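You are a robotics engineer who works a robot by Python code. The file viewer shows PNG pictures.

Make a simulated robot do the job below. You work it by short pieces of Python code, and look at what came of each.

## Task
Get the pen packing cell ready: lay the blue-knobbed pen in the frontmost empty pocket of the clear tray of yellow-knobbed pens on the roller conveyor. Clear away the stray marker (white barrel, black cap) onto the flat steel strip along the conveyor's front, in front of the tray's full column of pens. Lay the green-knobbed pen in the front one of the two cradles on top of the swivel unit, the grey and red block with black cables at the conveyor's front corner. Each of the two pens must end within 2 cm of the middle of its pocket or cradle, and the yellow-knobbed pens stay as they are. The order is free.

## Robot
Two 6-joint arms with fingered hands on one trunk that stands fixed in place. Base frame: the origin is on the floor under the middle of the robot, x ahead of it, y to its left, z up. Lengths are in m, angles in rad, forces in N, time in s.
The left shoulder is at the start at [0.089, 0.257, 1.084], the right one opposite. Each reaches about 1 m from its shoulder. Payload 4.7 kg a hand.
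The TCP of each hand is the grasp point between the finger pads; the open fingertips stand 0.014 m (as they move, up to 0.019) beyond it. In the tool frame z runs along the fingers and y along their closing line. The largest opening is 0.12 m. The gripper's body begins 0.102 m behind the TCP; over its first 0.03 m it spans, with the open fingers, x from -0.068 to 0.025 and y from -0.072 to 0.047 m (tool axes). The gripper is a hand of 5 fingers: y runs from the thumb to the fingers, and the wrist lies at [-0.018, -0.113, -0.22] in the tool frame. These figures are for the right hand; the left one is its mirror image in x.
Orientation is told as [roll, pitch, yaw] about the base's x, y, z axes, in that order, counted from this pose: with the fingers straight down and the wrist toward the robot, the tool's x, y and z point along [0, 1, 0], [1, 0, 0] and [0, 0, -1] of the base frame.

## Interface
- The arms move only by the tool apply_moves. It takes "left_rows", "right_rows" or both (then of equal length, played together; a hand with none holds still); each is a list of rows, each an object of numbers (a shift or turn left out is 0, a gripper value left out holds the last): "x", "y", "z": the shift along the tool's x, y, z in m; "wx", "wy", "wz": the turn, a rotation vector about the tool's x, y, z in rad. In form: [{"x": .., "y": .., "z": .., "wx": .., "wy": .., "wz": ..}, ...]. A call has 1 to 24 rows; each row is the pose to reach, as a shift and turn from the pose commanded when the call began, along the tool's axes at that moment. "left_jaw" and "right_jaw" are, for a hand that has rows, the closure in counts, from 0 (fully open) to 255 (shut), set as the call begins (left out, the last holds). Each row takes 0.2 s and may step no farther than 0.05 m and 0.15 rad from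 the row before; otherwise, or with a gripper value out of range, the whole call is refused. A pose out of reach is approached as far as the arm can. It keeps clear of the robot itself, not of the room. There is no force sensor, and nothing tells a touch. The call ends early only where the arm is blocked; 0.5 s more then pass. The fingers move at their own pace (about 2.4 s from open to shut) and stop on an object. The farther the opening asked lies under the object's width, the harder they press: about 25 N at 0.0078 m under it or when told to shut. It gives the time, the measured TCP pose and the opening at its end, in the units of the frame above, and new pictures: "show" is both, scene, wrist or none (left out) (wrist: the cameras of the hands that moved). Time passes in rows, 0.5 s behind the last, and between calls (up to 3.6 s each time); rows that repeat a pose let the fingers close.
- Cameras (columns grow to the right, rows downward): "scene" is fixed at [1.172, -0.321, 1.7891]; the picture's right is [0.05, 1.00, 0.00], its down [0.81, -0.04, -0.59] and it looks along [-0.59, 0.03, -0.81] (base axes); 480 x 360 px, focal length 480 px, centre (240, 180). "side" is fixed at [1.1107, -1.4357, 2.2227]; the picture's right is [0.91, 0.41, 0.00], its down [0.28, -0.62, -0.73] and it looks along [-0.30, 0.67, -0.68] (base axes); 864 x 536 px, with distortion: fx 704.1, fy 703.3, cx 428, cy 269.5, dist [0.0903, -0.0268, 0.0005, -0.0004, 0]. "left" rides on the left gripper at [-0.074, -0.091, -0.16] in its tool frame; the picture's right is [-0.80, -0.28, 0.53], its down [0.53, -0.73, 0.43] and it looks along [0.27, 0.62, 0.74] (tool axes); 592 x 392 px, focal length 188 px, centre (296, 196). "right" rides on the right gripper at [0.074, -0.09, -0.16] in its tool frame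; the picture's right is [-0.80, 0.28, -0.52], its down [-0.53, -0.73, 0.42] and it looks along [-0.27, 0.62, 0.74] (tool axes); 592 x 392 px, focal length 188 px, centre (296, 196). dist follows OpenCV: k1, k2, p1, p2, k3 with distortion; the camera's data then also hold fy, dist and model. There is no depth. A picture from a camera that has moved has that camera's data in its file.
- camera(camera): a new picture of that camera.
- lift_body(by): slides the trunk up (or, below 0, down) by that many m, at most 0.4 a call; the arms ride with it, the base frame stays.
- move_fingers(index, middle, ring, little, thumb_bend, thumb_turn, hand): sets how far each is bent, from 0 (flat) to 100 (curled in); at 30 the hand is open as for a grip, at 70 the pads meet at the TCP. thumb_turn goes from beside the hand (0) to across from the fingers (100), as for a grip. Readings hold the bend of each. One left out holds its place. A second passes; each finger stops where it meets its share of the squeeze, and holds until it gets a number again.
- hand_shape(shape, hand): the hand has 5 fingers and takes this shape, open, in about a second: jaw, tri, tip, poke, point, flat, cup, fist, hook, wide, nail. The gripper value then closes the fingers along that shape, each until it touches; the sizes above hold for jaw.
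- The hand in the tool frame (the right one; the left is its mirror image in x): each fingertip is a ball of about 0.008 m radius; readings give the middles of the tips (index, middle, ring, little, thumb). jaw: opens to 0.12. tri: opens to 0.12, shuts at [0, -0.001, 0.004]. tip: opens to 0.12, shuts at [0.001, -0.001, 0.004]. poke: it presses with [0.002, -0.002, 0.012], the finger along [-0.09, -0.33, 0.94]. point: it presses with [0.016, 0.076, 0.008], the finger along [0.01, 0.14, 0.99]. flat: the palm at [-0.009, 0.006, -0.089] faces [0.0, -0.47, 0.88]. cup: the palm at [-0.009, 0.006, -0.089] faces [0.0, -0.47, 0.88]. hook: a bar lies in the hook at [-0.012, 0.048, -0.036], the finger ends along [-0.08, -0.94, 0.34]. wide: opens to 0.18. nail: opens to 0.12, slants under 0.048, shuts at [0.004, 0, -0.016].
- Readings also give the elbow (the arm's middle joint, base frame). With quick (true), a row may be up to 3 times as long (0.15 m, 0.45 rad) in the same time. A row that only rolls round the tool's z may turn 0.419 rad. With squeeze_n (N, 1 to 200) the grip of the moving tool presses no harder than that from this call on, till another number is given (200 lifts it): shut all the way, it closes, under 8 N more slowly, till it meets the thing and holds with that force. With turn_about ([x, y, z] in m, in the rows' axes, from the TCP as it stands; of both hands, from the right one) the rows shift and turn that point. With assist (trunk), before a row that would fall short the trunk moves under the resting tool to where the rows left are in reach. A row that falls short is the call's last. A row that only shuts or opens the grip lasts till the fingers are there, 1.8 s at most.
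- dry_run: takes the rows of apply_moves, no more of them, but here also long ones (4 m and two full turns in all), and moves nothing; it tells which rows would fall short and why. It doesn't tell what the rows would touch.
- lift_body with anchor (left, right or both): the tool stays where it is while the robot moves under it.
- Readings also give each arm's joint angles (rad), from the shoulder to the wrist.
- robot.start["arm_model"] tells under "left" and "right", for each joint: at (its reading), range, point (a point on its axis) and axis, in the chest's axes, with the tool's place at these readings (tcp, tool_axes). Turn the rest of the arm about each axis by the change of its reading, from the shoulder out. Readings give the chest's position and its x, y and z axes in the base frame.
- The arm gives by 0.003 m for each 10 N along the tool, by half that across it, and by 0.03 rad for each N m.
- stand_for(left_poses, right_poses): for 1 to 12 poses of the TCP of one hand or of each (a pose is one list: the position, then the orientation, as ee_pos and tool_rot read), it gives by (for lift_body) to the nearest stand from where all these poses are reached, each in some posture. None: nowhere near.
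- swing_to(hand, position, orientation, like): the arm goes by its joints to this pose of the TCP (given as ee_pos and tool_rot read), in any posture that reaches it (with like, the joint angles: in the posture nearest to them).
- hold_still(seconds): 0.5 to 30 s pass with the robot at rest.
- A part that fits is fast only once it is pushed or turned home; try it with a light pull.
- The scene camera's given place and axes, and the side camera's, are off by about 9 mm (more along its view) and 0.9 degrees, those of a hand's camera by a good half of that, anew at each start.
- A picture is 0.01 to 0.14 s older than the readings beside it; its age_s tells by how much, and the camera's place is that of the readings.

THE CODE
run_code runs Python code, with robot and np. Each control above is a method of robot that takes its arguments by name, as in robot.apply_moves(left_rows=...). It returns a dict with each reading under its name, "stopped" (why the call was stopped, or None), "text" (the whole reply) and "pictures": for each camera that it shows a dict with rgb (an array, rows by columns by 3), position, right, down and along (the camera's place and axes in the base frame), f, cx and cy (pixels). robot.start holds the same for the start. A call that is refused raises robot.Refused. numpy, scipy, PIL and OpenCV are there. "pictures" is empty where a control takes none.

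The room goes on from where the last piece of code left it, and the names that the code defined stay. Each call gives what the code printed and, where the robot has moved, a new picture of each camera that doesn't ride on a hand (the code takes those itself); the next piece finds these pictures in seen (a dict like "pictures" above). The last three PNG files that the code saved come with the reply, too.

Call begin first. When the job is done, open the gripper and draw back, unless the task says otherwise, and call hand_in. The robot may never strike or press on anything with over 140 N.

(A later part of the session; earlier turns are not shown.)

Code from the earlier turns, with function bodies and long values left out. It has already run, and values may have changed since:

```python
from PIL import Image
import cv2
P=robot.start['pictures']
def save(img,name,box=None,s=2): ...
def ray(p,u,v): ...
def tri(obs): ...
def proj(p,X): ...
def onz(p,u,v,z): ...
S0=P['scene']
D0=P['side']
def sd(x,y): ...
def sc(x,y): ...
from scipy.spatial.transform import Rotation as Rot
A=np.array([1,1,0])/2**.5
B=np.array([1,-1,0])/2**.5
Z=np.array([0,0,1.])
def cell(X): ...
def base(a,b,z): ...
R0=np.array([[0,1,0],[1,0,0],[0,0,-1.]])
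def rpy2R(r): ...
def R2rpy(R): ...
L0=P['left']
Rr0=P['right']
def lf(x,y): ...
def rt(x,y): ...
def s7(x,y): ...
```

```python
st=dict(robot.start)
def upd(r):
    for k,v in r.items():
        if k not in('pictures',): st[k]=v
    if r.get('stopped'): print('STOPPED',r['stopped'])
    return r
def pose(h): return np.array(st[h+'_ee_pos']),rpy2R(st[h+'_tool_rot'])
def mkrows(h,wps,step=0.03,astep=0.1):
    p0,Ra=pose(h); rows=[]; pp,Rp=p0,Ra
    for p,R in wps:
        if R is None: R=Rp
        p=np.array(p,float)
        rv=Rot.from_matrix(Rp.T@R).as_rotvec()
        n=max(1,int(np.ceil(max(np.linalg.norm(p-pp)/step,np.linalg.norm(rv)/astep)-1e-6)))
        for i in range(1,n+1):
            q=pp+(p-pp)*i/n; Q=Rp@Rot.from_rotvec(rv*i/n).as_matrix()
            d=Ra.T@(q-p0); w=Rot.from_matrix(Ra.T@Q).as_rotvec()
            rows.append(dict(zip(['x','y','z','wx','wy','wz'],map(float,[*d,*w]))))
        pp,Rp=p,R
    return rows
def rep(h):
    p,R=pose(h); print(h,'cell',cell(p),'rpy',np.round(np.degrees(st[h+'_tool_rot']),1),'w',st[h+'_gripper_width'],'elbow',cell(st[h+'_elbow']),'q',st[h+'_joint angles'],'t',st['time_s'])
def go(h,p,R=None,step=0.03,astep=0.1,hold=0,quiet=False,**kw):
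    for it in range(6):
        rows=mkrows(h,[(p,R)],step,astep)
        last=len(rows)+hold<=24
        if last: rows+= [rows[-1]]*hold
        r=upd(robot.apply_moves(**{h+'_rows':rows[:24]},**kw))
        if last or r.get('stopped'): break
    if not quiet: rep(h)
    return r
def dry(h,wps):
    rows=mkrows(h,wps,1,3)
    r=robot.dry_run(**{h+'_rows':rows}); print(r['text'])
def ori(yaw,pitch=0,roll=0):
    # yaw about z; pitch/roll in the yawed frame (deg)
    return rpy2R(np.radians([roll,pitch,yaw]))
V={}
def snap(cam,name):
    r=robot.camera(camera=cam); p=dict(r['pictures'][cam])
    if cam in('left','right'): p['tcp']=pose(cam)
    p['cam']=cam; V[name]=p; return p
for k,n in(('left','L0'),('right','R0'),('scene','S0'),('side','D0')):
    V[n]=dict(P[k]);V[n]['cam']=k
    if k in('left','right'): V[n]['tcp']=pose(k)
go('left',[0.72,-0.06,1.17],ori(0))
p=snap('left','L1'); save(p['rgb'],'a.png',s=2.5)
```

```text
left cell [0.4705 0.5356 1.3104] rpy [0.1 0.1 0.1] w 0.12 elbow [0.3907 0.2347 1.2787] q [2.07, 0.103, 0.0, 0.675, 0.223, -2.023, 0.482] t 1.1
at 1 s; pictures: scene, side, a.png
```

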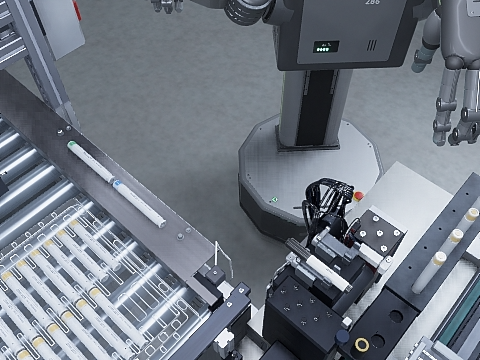

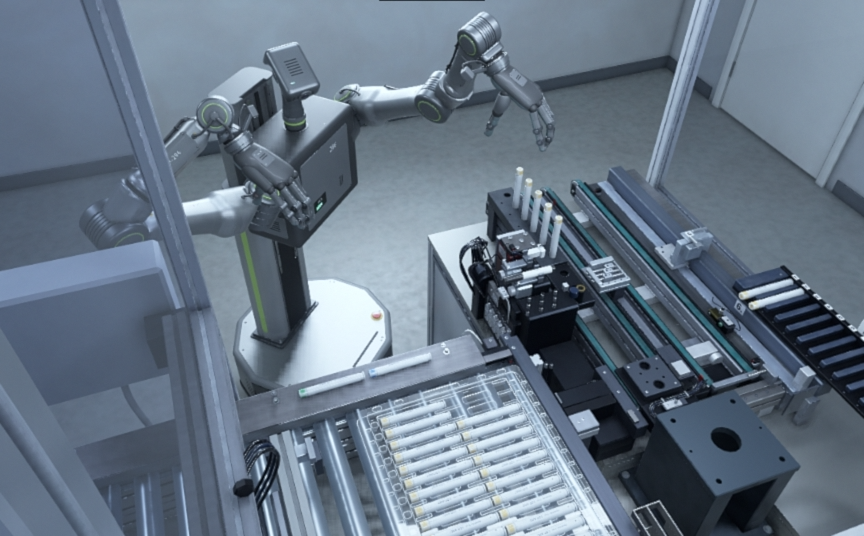

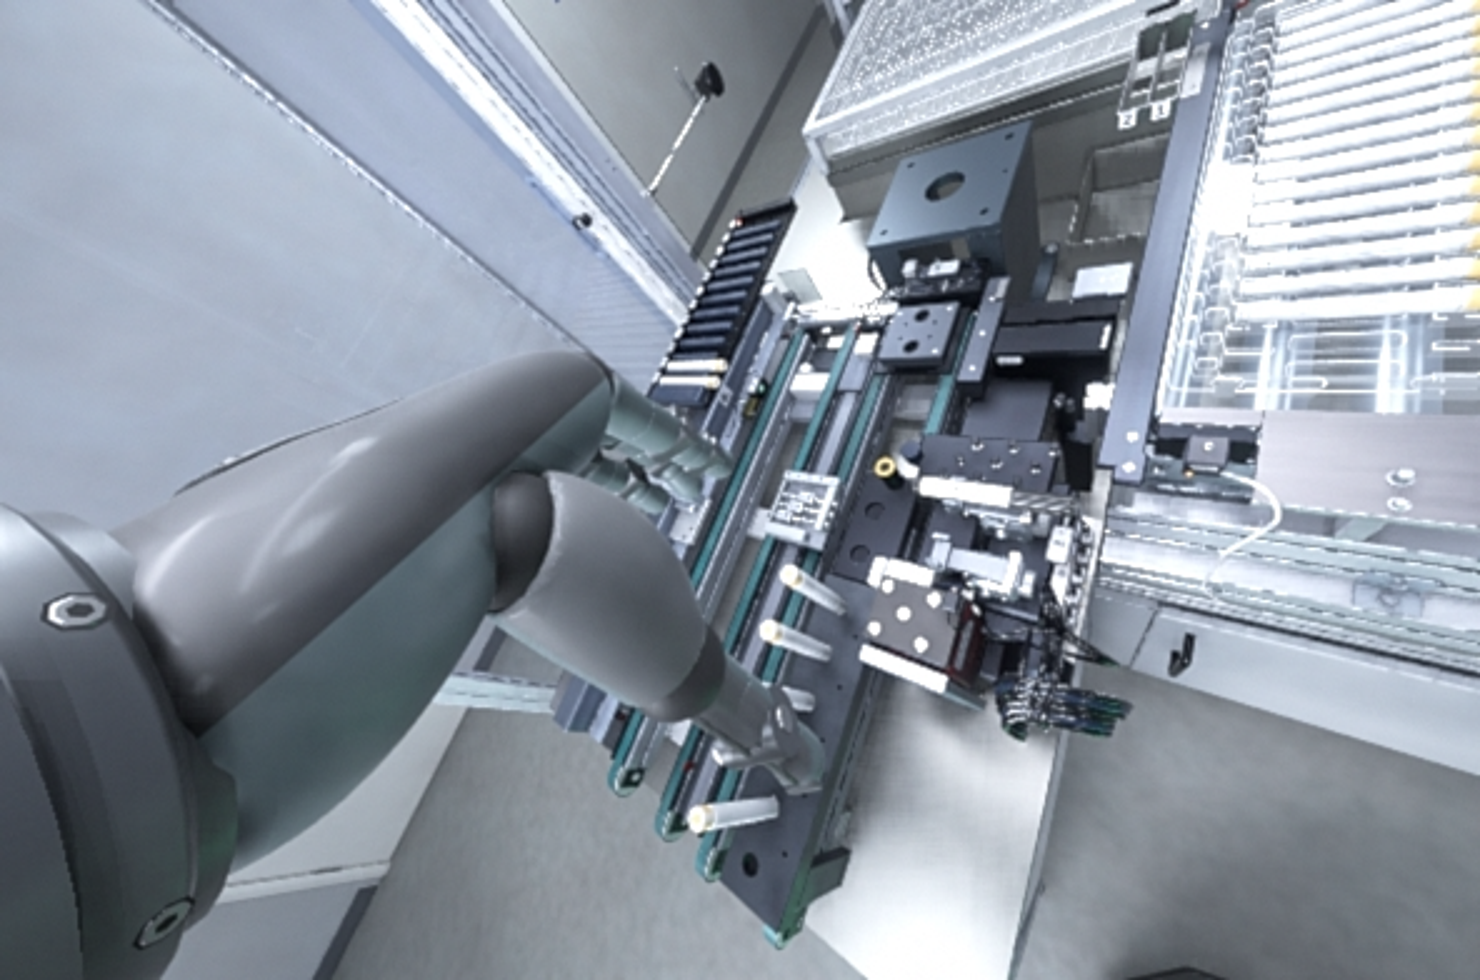

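```python
print(st['text'][:600])
from scipy.optimize import least_squares
AM=robot.start['arm_model']
def fk(h,q,chest=None):
    m=AM[h]; R=np.eye(3); t=np.zeros(3); pts=[]
    for i in range(7):
        p=np.array(m['point'][i]); pts.append(R@p+t)
        ax=np.array(m['axis'][i])
        if np.linalg.norm(ax)<.5: continue
        Ri=Rot.from_rotvec(ax/np.linalg.norm(ax)*(q[i]-m['at'][i])).as_matrix()
        t=t+R@(p-Ri@p); R=R@Ri
    C=np.array(st['chest axes']).T; c=np.array(st['chest position']) if chest is None else np.array([0.0035,-0.0015,chest])
    return C@(R@np.array(m['tcp'])+t)+c, C@R@np.array(m['tool_axes']).T,[C@p+c for p in pts]
for h in('left','right'):
    p,R,pts=fk(h,st[h+'_joint angles']); print(p,pose(h)[0],Rot.from_matrix(R.T@pose(h)[1]).as_rotvec(),pts[3],st[h+'_elbow'])
idx=[0,1,3,4,5,6]
def ik(h,p,R,chest=None,q0=None):
    q0=np.array(st[h+'_joint angles'] if q0 is None else q0,float); rg=np.array(AM[h]['range'])[idx]
    def f(x):
        q=np.zeros(7);q[idx]=x;pp,RR,_=fk(h,q,chest)
        return np.r_[pp-p,0.2*Rot.from_matrix(R.T@RR).as_rotvec()]
    s=least_squares(f,np.clip(q0[idx],rg[:,0]+1e-3,rg[:,1]-1e-3),bounds=(rg[:,0],rg[:,1]))
    q=np.zeros(7);q[idx]=s.x
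    return q,np.linalg.norm(s.fun),min((s.x-rg[:,0]).min(),(rg[:,1]-s.x).min())
T={'green':(-0.085,0.797,0.96),'blue':(0.077,0.797,0.96),'pocket':(0.225,0.915,0.935),'marker':(0.445,0.70,1.035),'cradle':(0.445,0.64,1.035),'cr_hi':(0.445,0.68,1.15)}
for ch in (1.05,1.2,1.3,1.4,1.45):
    print('chest',ch)
    for n,c in T.items():
        q,e,m=ik('right',base(*c),ori(-45),ch); pts=fk('right',q,ch)[2]
        print('  R',n,np.round(q,2),round(e,4),round(m,2),'elbow',np.round(cell(pts[3]),2))
    for n in('marker','cr_hi'):
        q,e,m=ik('left',base(*T[n]),ori(-45),ch); print('  L',n,np.round(q,2),round(e,4),round(m,2))
```

```text
time_s: 1.1
left_ee_pos: [0.7114, -0.046, 1.3104]
left_tool_rot: [0.001, 0.002, 0.001]
left_gripper_width: 0.12
left_shape: jaw
left_bend: [30.0, 30.0, 30.0, 30.0, 30.0, 97.0]
left_fingertips: [[-0.0071, 0.0684, 0.0039], [0.0126, 0.0681, 0.0052], [0.0335, 0.0689, 0.0006], [0.0515, 0.0675, -0.0223], [0.0004, -0.069, 0.0029]]
left_joint angles: [2.07, 0.103, 0.0, 0.675, 0.223, -2.023, 0.482]
left_elbow: [0.4422, 0.1103, 1.2787]
left hand out of reach, approached as far as the arm can: row 1 (row 1: joint 5 at its end (1 is at the shoulder); short by 0.009 m and 0.0 rad)
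right_ee_pos: [0.2965, -0
[ 0.7066 -0.043   1.3136] [ 0.7114 -0.046   1.3104] [ 0.0031  0.0012 -0.0003] [0.4418 0.1106 1.2768] [0.4422, 0.1103, 1.2787]
[ 0.2913 -0.4163  1.232 ] [ 0.2965 -0.4216  1.2308] [ 0.0028  0.0034 -0.0007] [ 0.0282 -0.6429  1.2488] [0.0304, -0.6447, 1.2491]
chest 1.05
  R green [ 0.08  1.91  0.    2.02  1.28 -1.3   1.34] 0.0 0.5 elbow [-0.4   0.54  1.19]
  R blue [ 0.7   1.09  0.    1.97  0.78 -2.01  1.08] 0.0305 0.0 elbow [-0.22  0.65  0.95]
  R pocket [ 1.08  0.63  0.    1.26  0.1  -1.88  0.65] 0.0 0.13 elbow [0.01 0.64 0.95]
  R marker [ 1.45  0.15  0.    1.03 -0.3  -2.01  0.78] 0.0311 0.0 elbow [0.22 0.51 1.03]
  R cradle [ 1.3  -0.02  0.    1.37 -0.59 -2.01  0.67] 0.0621 0.0 elbow [0.24 0.46 0.95]
  R cr_hi [ 1.81  0.2   0.    0.55 -0.21 -2.01  0.81] 0.0315 0.0 elbow [0.22 0.48 1.19]
  L marker [ 1.89 -0.08  0.    0.17  0.58 -1.26 -0.25] 0.0015 0.14
  L cr_hi [ 2.02 -0.    0.    0.17  0.63 -1.36 -0.23] 0.0119 0.14
chest 1.2
  R green [ 0.05  1.45  0.    2.08  0.87 -1.49  1.3 ] 0.0 0.44 elbow [-0.41  0.57  1.15]
  R blue [ 0.52  0.82  0.    1.97  0.39 -2.01  0.95] 0.0027 0.0 elbow [-0.19  0.6   0.97]
  R pocket [ 0.86  0.54  0.    1.27  0.05 -1.68  0.72] 0.0 0.33 elbow [-0.01  0.61  1.  ]
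  R marker [ 1.15  0.06  0.    1.28 -0.39 -1.99  0.81] 0.0 0.01 elbow [0.19 0.49 1.05]
  R cradle [ 1.07 -0.07  0.    1.45 -0.57 -2.01  0.75] 0.0186 0.0 elbow [0.21 0.44 1.01]
  R cr_hi [ 1.32  0.08  0.    1.22 -0.4  -2.01  0.75] 0.0373 0.0 elbow [0.22 0.49 1.12]
  L marker [ 1.48 -0.17  0.    0.61  0.38 -1.32 -0.2 ] 0.0 0.23
  L cr_hi [ 1.62 -0.1   0.    0.67  0.45 -1.5  -0.14] 0.0 0.3
chest 1.3
  R green [ 0.    1.18  0.    2.02  0.61 -1.49  1.18] 0.0 0.49 elbow [-0.39  0.54  1.14]
  R blue [ 0.38  0.69  0.    1.91  0.22 -1.84  0.9 ] 0.0 0.17 elbow [-0.19  0.55  1.01]
  R pocket [ 0.76  0.48  0.    1.18  0.   -1.49  0.76] 0.0 0.52 elbow [-0.01  0.58  1.06]
  R marker [ 1.    0.01  0.    1.27 -0.43 -1.84  0.86] 0.0 0.17 elbow [0.17 0.46 1.09]
  R cradle [ 0.94 -0.1   0.    1.41 -0.56 -1.92  0.82] 0.0 0.08 elbow [0.18 0.42 1.06]
  R cr_hi [ 1.14  0.03  0.    1.33 -0.43 -2.01  0.79] 0.0101 0.0 elbow [0.2  0.48 1.14]
  L marker [ 1.35 -0.21  0.    0.58  0.32 -1.18 -0.25] 0.0 0.19
  L cr_hi [ 1.42 -0.17  0.    0.79  0.35 -1.45 -0.17] 0.0 0.23
chest 1.4
  R green [-0.04  0.94  0.    1.89  0.4  -1.39  1.05] 0.0 0.62 elbow [-0.37  0.5   1.15]
  R blue [ 0.28  0.57  0.    1.78  0.09 -1.62  0.86] 0.0 0.39 elbow [-0.19  0.5   1.06]
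  R pocket [ 0.71  0.42  0.    1.   -0.06 -1.26  0.8 ] 0.0 0.75 elbow [-0.01  0.56  1.13]
  R marker [ 0.88 -0.03  0.    1.18 -0.47 -1.65  0.93] 0.0 0.36 elbow [0.16 0.44 1.15]
  R cradle [ 0.81 -0.14  0.    1.32 -0.59 -1.73  0.9 ] 0.0 0.26 elbow [0.16 0.39 1.12]
  R cr_hi [ 1.   -0.02  0.    1.33 -0.47 -1.9   0.84] 0.0 0.11 elbow [0.18 0.45 1.19]
  L marker [ 1.4  -0.23  0.    0.18  0.39 -0.84 -0.37] 0.0 0.15
  L cr_hi [ 1.27 -0.21  0.    0.79  0.28 -1.32 -0.23] 0.0 0.19
chest 1.45
  R green [-0.05  0.84  0.    1.81  0.32 -1.31  0.99] 0.0 0.7 elbow [-0.35  0.47  1.17]
  R blue [ 0.25  0.51  0.    1.69  0.04 -1.49  0.85] 0.0 0.51 elbow [-0.18  0.48  1.1 ]
  R pocket [ 0.71  0.39  0.    0.85 -0.09 -1.12  0.83] 0.0 0.79 elbow [-0.    0.55  1.18]
  R marker [ 0.84 -0.04  0.    1.1  -0.49 -1.54  0.98] 0.0 0.36 elbow [0.15 0.43 1.18]
  R cradle [ 0.76 -0.15  0.    1.25 -0.6  -1.62  0.95] 0.0 0.25 elbow [0.15 0.38 1.16]
  R cr_hi [ 0.93 -0.04  0.    1.3  -0.48 -1.81  0.87] 0.0 0.2 elbow [0.17 0.44 1.21]
  L marker [ 1.33 -0.25  0.    0.17  0.37 -0.74 -0.39] 0.0091 0.14
  L cr_hi [ 1.22 -0.23  0.    0.74  0.26 -1.23 -0.27] 0.0 0.17
at 1 s; pictures: none, as the robot has not moved
```

```python
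for o in ([sc(255,130),rt(650,770)],[sc(165,182),rt(700,705)],[sc(255,130),rt(700,705)]):
    X,e=tri(o);print(cell(X),e)
for z in (1.2,1.3,1.4,1.5): print('box top corner',cell(onz(D0,156,241,z)), 'post edge',cell(onz(D0,210,308,z)))
for h in('right','left'):
  q=None
  for ch in (1.05,1.15,1.25,1.35,1.43):
    q,e,m=ik(h,*pose(h),ch,q); print(h,ch,np.round(q,2),round(e,4),round(m,2),np.round(cell(fk(h,q,ch)[2][3]),2))
im=Rr0['rgb'].copy()
for a,b in((-0.3,0.74),(-0.3,0.6)):
    for z in np.arange(0,1.5,0.1):
        u=proj(Rr0,base(a,b,z)); cv2.circle(im,(int(u[0]),int(u[1])),2,(255,0,0),-1)
save(im,'a.png',s=2)
```

```text
[-0.3404  0.5938  1.0231] [0.0002, 0.0002]
[-0.3418  0.6801  1.0189] [0.0027, 0.0027]
[-0.2904  0.6248  1.0763] [0.0104, 0.0104]
box top corner [-0.3734  0.4768  1.2   ] post edge [-0.2927  0.7257  1.2   ]
box top corner [-0.3594  0.6062  1.3   ] post edge [-0.2866  0.8308  1.3   ]
box top corner [-0.3453  0.7357  1.4   ] post edge [-0.2804  0.9359  1.4   ]
box top corner [-0.3313  0.8651  1.5   ] post edge [-0.2743  1.041   1.5   ]
right 1.05 [ 1.17  2.01  0.    2.11  2.16 -1.79  0.82] 0.0 0.21 [-0.42  0.5   1.24]
right 1.15 [ 1.1   1.92  0.    2.37  2.09 -1.79  1.03] 0.0366 0.14 [-0.4   0.53  1.32]
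right 1.25 [ 0.78  1.95  0.    2.51  1.96 -1.59  1.06] 0.0618 0.0 [-0.4   0.53  1.43]
right 1.35 [ 0.28  1.97  0.    2.51  1.73 -1.28  0.99] 0.0856 0.0 [-0.4   0.53  1.53]
right 1.43 [-0.16  1.99  0.    2.51  1.41 -0.95  1.02] 0.0869 0.0 [-0.39  0.54  1.6 ]
left 1.05 [ 2.08  0.1   0.    0.63  0.22 -2.    0.48] 0.0 0.01 [0.39 0.23 1.28]
left 1.15 [ 1.9   0.03  0.    0.79  0.18 -2.01  0.48] 0.0319 0.0 [0.41 0.26 1.3 ]
left 1.25 [ 1.56 -0.07  0.    1.23  0.04 -2.01  0.46] 0.0448 0.0 [0.42 0.27 1.25]
left 1.35 [ 1.3  -0.21  0.    1.49 -0.22 -2.01  0.36] 0.0275 0.0 [0.38 0.27 1.24]
left 1.43 [ 1.16 -0.27  0.    1.53 -0.3  -2.01  0.32] 0.0018 0.0 [0.36 0.25 1.27]
at 1 s; pictures: a.png
```

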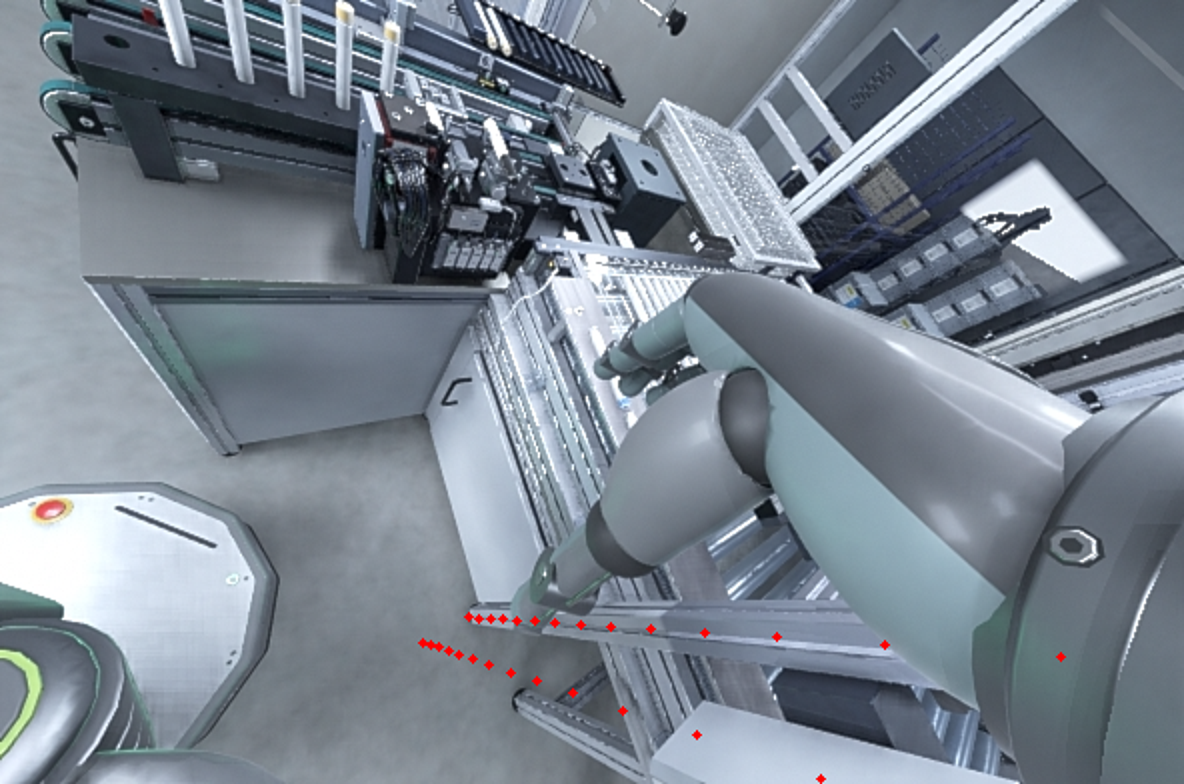

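```python
OBS={'box':((-0.8,0.594,1.02),(-0.34,0.70,1.30)),'post':((-0.8,0.715,0),(-0.275,1.6,2.2))}
def clear(h,q,ch=None):
    p,R,pts=fk(h,q,ch); out={}
    seg=[(pts[1],pts[3],0.06),(pts[3],pts[5],0.06),(pts[5],p,0.05)]
    for n,(lo,hi) in OBS.items():
        d=9
        for a,b,r in seg:
            for s in np.linspace(0,1,12):
                c=cell(a+(b-a)*s); d=min(d,np.linalg.norm(c-np.clip(c,lo,hi))-r)
        out[n]=round(float(d),3)
    return out
def check(h,wps,ch=None,n=4,start=None):
    pp,Rp=start or pose(h); q=None
    for p,R in wps:
        if R is None:R=Rp
        rv=Rot.from_matrix(Rp.T@R).as_rotvec()
        for i in range(1,n+1):
            x=pp+(p-pp)*i/n; q,e,m=ik(h,x,Rp@Rot.from_rotvec(rv*i/n).as_matrix(),ch,q)
            print(np.round(cell(x),3),np.round(q,2),'e',round(e,3),'m',round(m,2),np.round(cell(fk(h,q,ch)[2][3]),2),clear(h,q,ch) if h=='right' else '')
        pp,Rp=p,R
r=upd(robot.lift_body(by=0.2)); rep('left');rep('right');print(st['chest position'])
check('left',[(np.array([0.78,-0.06,1.36]),ori(-20))])
p,R=pose('right')
check('right',[(base(0.05,0.72,1.5),ori(-30)),(base(0.12,0.82,1.15),ori(-45))],1.45,start=(p+0.2*Z,R))
```

```text
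left cell [0.469  0.5356 1.5109] rpy [ 0.1  0.1 -0.1] w 0.12 elbow [0.3918 0.2357 1.4743] q [2.066, 0.105, 0.0, 0.682, 0.223, -2.026, 0.482] t 4.3
right cell [-0.0888  0.5056  1.4295] rpy [0.1 0.  0.1] w 0.1198 elbow [-0.4357  0.4755  1.4485] q [1.14, 2.068, 0.0, 2.121, 2.189, -1.738, 0.798] t 4.3
[0.0032, -0.0036, 1.2506]
[0.479 0.55  1.473] [ 1.97  0.09  0.    0.75  0.25 -1.99  0.43] e 0.0 m 0.02 [0.41 0.25 1.44] 
[0.489 0.565 1.435] [ 1.89  0.08  0.    0.82  0.28 -1.95  0.37] e 0.0 m 0.06 [0.42 0.25 1.4 ] 
[0.499 0.579 1.398] [ 1.81  0.06  0.    0.86  0.3  -1.9   0.3 ] e 0.0 m 0.11 [0.43 0.26 1.37] 
[0.509 0.594 1.36 ] [ 1.75  0.05  0.    0.87  0.33 -1.84  0.22] e 0.0 m 0.17 [0.44 0.26 1.35] 
[-0.054  0.559  1.597] [ 0.9   2.09  0.    2.14  2.03 -1.58  0.85] e 0.0 m 0.37 [-0.43  0.48  1.66] {'box': 0.291, 'post': 0.177}
[-0.019  0.613  1.565] [ 0.53  2.29  0.    2.12  1.97 -1.23  0.88] e 0.0 m 0.27 [-0.4   0.43  1.73] {'box': 0.334, 'post': 0.176}
[0.015 0.666 1.532] [ 0.2   2.49  0.    2.05  1.96 -0.94  0.96] e 0.0 m 0.08 [-0.33  0.41  1.79] {'box': 0.36, 'post': 0.179}
[0.05 0.72 1.5 ] [-0.03  2.57  0.    1.97  1.93 -0.74  1.09] e 0.014 m 0.0 [-0.27  0.43  1.81] {'box': 0.365, 'post': 0.171}
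[0.067 0.745 1.412] [-0.24  2.57  0.    2.03  1.63 -0.55  1.42] e 0.026 m 0.0 [-0.24  0.47  1.79] {'box': 0.358, 'post': 0.158}
[0.085 0.77  1.325] [-0.47  2.57  0.    2.05  1.15 -0.38  1.93] e 0.049 m 0.0 [-0.21  0.51  1.77] {'box': 0.33, 'post': 0.139}
[0.103 0.795 1.237] [-0.7   2.57  0.    2.01  0.4  -0.3   2.69] e 0.085 m 0.0 [-0.19  0.55  1.73] {'box': 0.275, 'post': 0.119}
[0.12 0.82 1.15] [-0.84  2.57  0.    1.96  0.11 -0.3   3.  ] e 0.135 m 0.0 [-0.18  0.57  1.71] {'box': 0.236, 'post': 0.107}
at 4 s; pictures: scene, side
```

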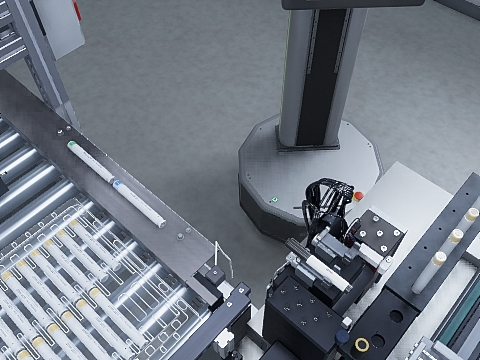

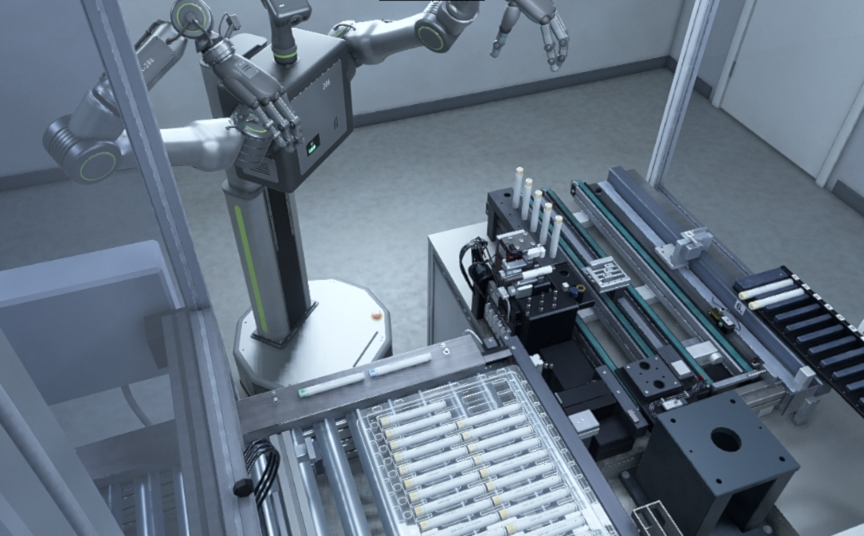

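```python
go('left',[0.78,-0.06,1.30],ori(-25))
def jdet(h,q):
    p,R,_=fk(h,q);J=[]
    for i in idx:
        d=np.array(q,float);d[i]+=1e-4;pp,RR,_=fk(h,d);J.append(np.r_[pp-p,Rot.from_matrix(RR@R.T).as_rotvec()]/1e-4)
    return np.linalg.det(np.array(J))
qa=np.array(st['right_joint angles'])
qb,e,m=ik('right',base(0.17,0.86,1.12),ori(-45),1.45,[0.6,0.6,0,1.6,0.1,-1.7,0.85]);print(qb,e,m)
for s in np.linspace(0,1,11):
    q=qa+(qb-qa)*s;p,R,pts=fk('right',q,1.45);print(np.round(cell(p),2),np.round(np.degrees(R2rpy(R))),np.round(cell(pts[3]),2),clear('right',q,1.45),round(jdet('right',q),4))
print(jdet('right',[-0.05,0.84,0,1.81,0.32,-1.31,0.99]),jdet('right',[0.76,-0.15,0,1.25,-0.6,-1.62,0.95]))
```

```text
left cell [0.5118 0.5921 1.3008] rpy [  0.1   0.  -25.1] w 0.12 elbow [0.4559 0.254  1.2764] q [1.592, 0.03, 0.0, 1.054, 0.34, -1.862, 0.162] t 7.2
[ 0.6231  0.5516  0.      1.5604  0.0775 -1.7341  0.7844] 1.768288796252815e-14 0.2729967511141431
[-0.09  0.5   1.63] [-0. -0. -0.] [-0.43  0.47  1.65] {'box': 0.286, 'post': 0.181} 0.0053
[-0.06  0.57  1.63] [ 1. -4. -2.] [-0.4   0.53  1.62] {'box': 0.254, 'post': 0.127} -0.0002
[-0.02  0.63  1.62] [ 3. -7. -4.] [-0.37  0.57  1.59] {'box': 0.219, 'post': 0.081} -0.0067
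[0.01 0.7  1.59] [ 6. -9. -8.] [-0.33  0.61  1.55] {'box': 0.183, 'post': 0.044} -0.0139
[0.05 0.76 1.55] [  8. -10. -13.] [-0.29  0.64  1.5 ] {'box': 0.148, 'post': 0.015} -0.0217
[0.08 0.81 1.5 ] [ 10. -10. -19.] [-0.26  0.66  1.45] {'box': 0.113, 'post': 0.003} -0.0299
[0.1  0.85 1.44] [ 10.  -9. -24.] [-0.22  0.66  1.4 ] {'box': 0.096, 'post': 0.019} -0.038
[0.13 0.87 1.37] [ 10.  -7. -30.] [-0.18  0.66  1.34] {'box': 0.106, 'post': 0.053} -0.0459
[0.15 0.89 1.29] [  8.  -5. -35.] [-0.14  0.64  1.28] {'box': 0.137, 'post': 0.092} -0.0531
[0.16 0.88 1.2 ] [  5.  -2. -41.] [-0.11  0.61  1.23] {'box': 0.17, 'post': 0.136} -0.0593
[0.17 0.86 1.12] [  0.  -0. -45.] [-0.08  0.57  1.18] {'box': 0.203, 'post': 0.184} -0.0643
-0.04689328705953066 -0.06596524376340068
at 7 s; pictures: scene, side
```

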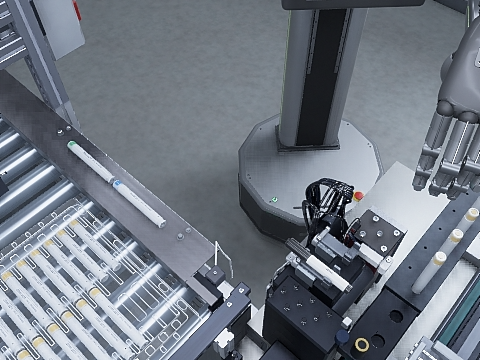

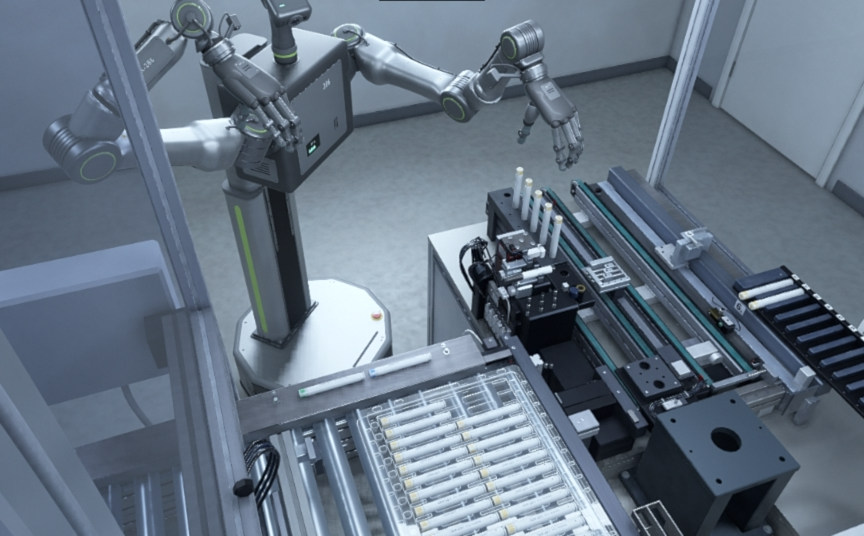

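```python
check('left',[(base(0.51,0.66,1.16),ori(-25))],n=3)
go('left',base(0.51,0.66,1.16),ori(-25),hold=1)
p=snap('left','L2'); save(p['rgb'],'a.png',s=2.5)
u=proj(p,base(0.44,0.66,1.03));print(u)
save(p['rgb'],'b.png',(int(u[0])-100,int(u[1])-90,int(u[0])+100,int(u[1])+90),6)
```

```text
[0.511 0.615 1.254] [ 1.55 -0.02  0.    0.99  0.29 -1.76  0.14] e 0.0 m 0.25 [0.44 0.26 1.25] 
[0.511 0.637 1.207] [ 1.51 -0.06  0.    0.93  0.25 -1.66  0.13] e 0.0 m 0.34 [0.43 0.27 1.23] 
[0.51 0.66 1.16] [ 1.48 -0.09  0.    0.83  0.21 -1.54  0.11] e 0.0 m 0.31 [0.42 0.27 1.22] 
left cell [0.5084 0.66   1.159 ] rpy [  0.1   0.1 -25.1] w 0.12 elbow [0.4195 0.2682 1.2144] q [1.468, -0.094, 0.0, 0.871, 0.208, -1.566, 0.117] t 9.1
[388.0512 253.2722]
at 9 s; pictures: scene, side, a.png, b.png
```

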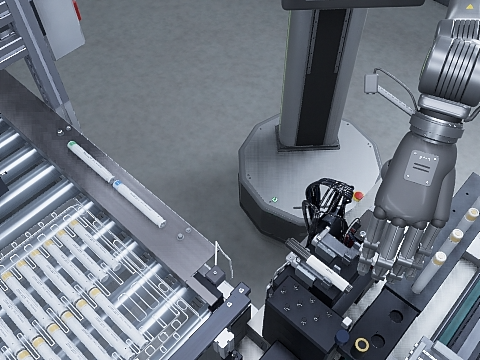

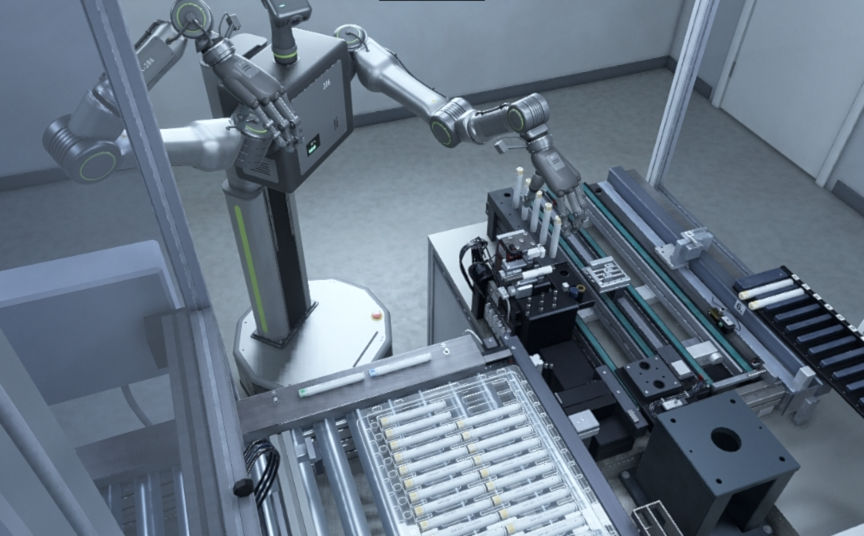

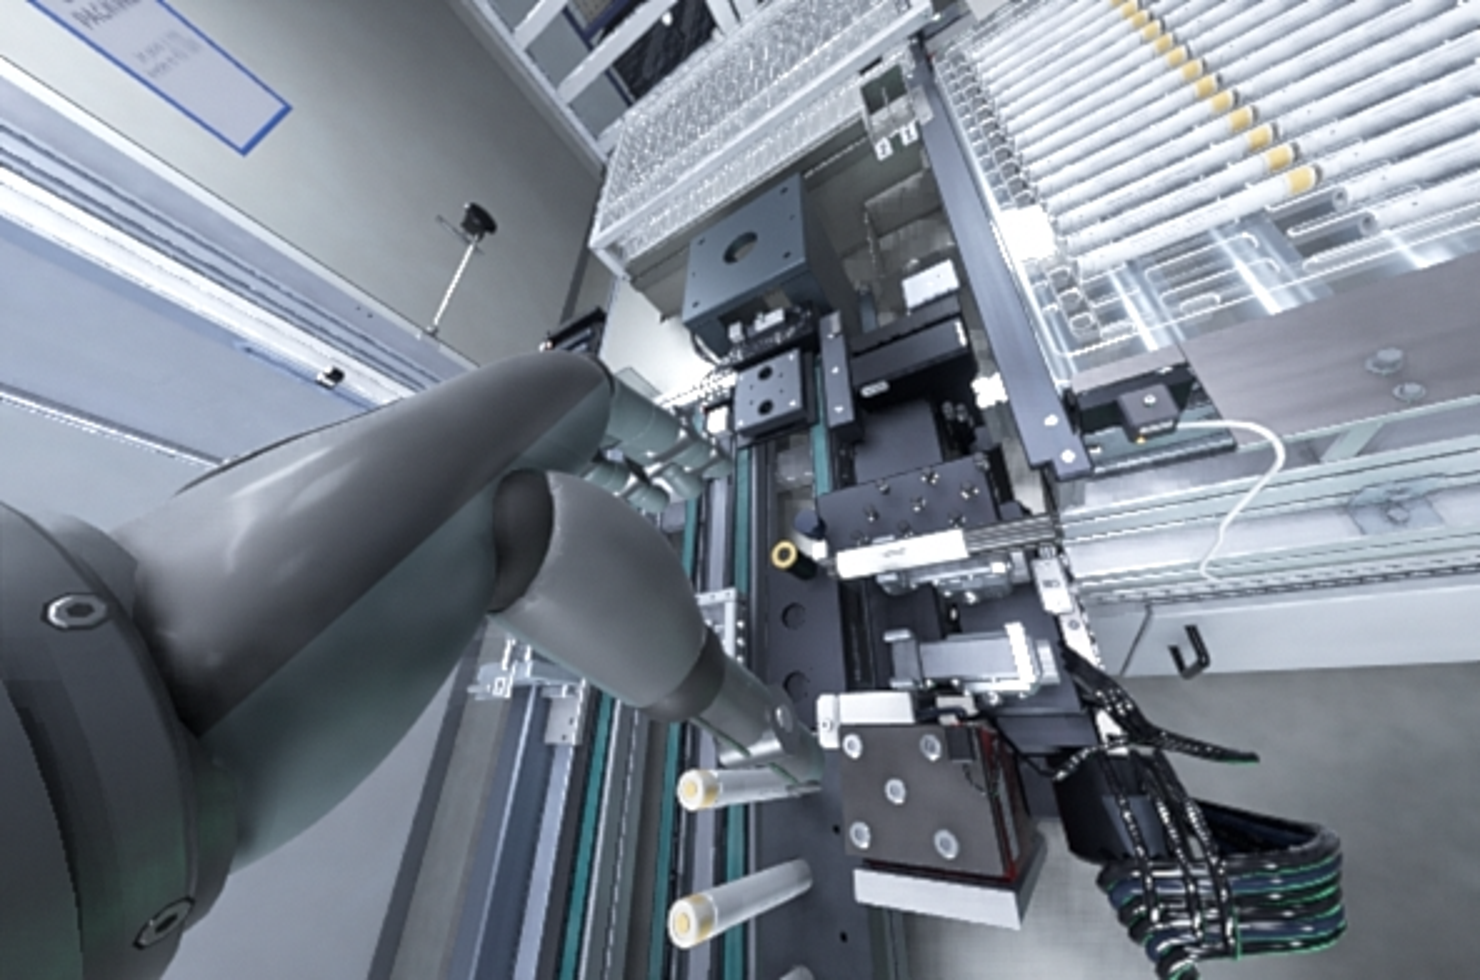

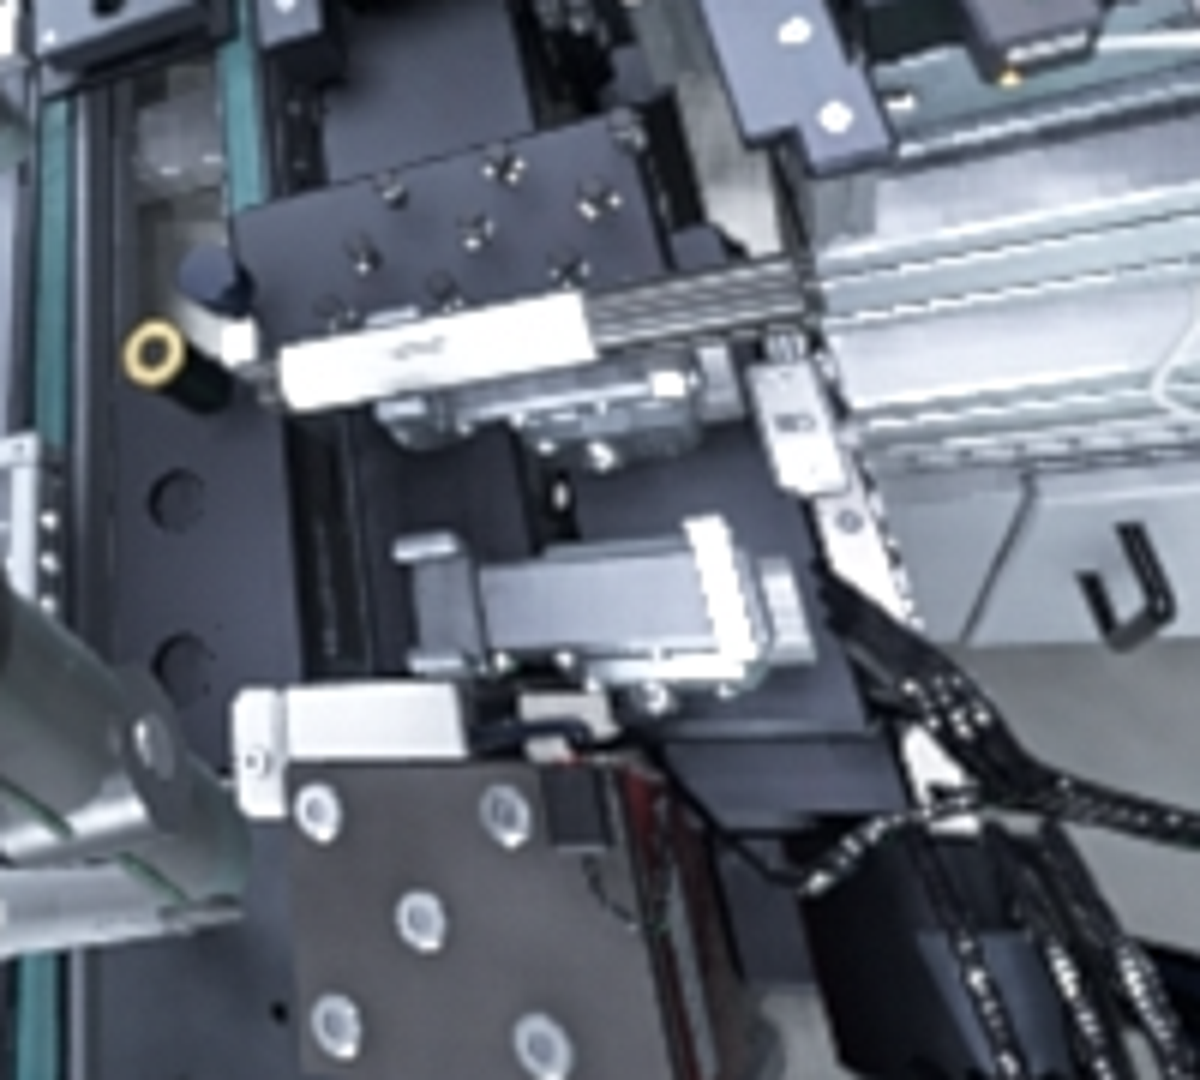

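```python
CAM={'left':np.array([-0.074,-0.091,-0.16]),'right':np.array([0.074,-0.09,-0.16])}
def handpts(h):
    s=1 if h=='right' else -1
    return np.array([[s*x,y,z] for x,y,z in [(0.007,0.07,0.013),(-0.035,0.07,0.013),(-0.06,0.07,-0.012),(0,-0.079,0.01),(0.028,-0.079,-0.06),(-0.068,-0.06,-0.1),(0.1,-0.11,-0.15),(0.02,-0.16,-0.2),(-0.06,-0.16,-0.2)]])
def camview(h,c,R):
    p=base(*c)-R@CAM[h]; low=(handpts(h)@R.T+p)[:,2].min(); q,e,m=ik(h,p,R)
    print('tcp',cell(p),'low',round(low,3),np.round(q,2),round(e,3),round(m,2),'elbow',cell(fk(h,q)[2][3]))
    return p,R
views=[camview('left',(0.42,0.56,1.23),ori(-35,-30)),camview('left',(0.33,0.62,1.24),ori(-5,-25)),camview('left',(0.49,0.56,1.25),ori(-60,-25)),camview('left',(0.42,0.66,1.27),ori(-40,-10)),camview('left',(0.33,0.6,1.19),ori(5,-45))]
```

```text
tcp [0.5205 0.7035 1.1369] low 1.089 [ 1.16 -0.13  0.    1.17  0.27 -1.08 -0.11] 0.0 0.27 elbow [0.4159 0.2343 1.0925]
tcp [0.4832 0.6874 1.1334] low 1.091 [ 1.18 -0.36  0.    1.21 -0.46 -1.31  0.4 ] 0.0 0.05 elbow [0.3242 0.2646 1.0931]
tcp [0.5226 0.7241 1.1434] low 1.101 [ 1.44  0.01  0.    0.56  0.94 -1.05 -0.73] 0.0 0.41 elbow [0.4603 0.2499 1.2146]
tcp [0.504  0.7705 1.1282] low 1.105 [ 1.69 -0.11  0.    0.17  0.52 -0.85 -0.27] 0.019 0.14 elbow [0.3891 0.2863 1.2984]
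tcp [0.5135 0.6574 1.1412] low 1.078 [ 1.   -0.4   0.    1.37 -0.73 -1.05  0.44] 0.024 0.0 elbow [0.3002 0.2394 1.0382]
at 9 s; pictures: none, as the robot has not moved
```

```python
def crop(p,c,name,w=110,h=90,s=5.5):
    u=proj(p,base(*c)); save(p['rgb'],name,(int(u[0])-w,int(u[1])-h,int(u[0])+w,int(u[1])+h),s); print(name,'origin',int(u[0])-w,int(u[1])-h,'scale',s)
for i,(k,n) in enumerate([(2,'L3'),(0,'L4'),(1,'L5')]):
    p,R=views[k]; go('left',p+0.018*Z,R,hold=2); crop(snap('left',n),(0.44,0.66,1.03),'abc'[i]+'.png')
```

```text
left cell [0.523  0.724  1.1636] rpy [  0.1 -25.2 -60. ] w 0.12 elbow [0.4617 0.2492 1.2175] q [1.449, 0.019, 0.0, 0.623, 0.922, -1.082, -0.675] t 12.0
a.png origin 345 208 scale 5.5
left cell [0.5197 0.7048 1.1538] rpy [  0.2 -29.9 -35.1] w 0.12 elbow [0.4152 0.2339 1.1001] q [1.185, -0.124, 0.0, 1.194, 0.271, -1.121, -0.093] t 14.2
b.png origin 334 239 scale 5.5
left cell [0.4833 0.685  1.152 ] rpy [ -0.3 -24.9  -4.6] w 0.12 elbow [0.329  0.2679 1.1028] q [1.208, -0.344, 0.0, 1.241, -0.436, -1.354, 0.393] t 16.1
c.png origin 267 237 scale 5.5
at 16 s; pictures: scene, side, a.png, b.png, c.png
```

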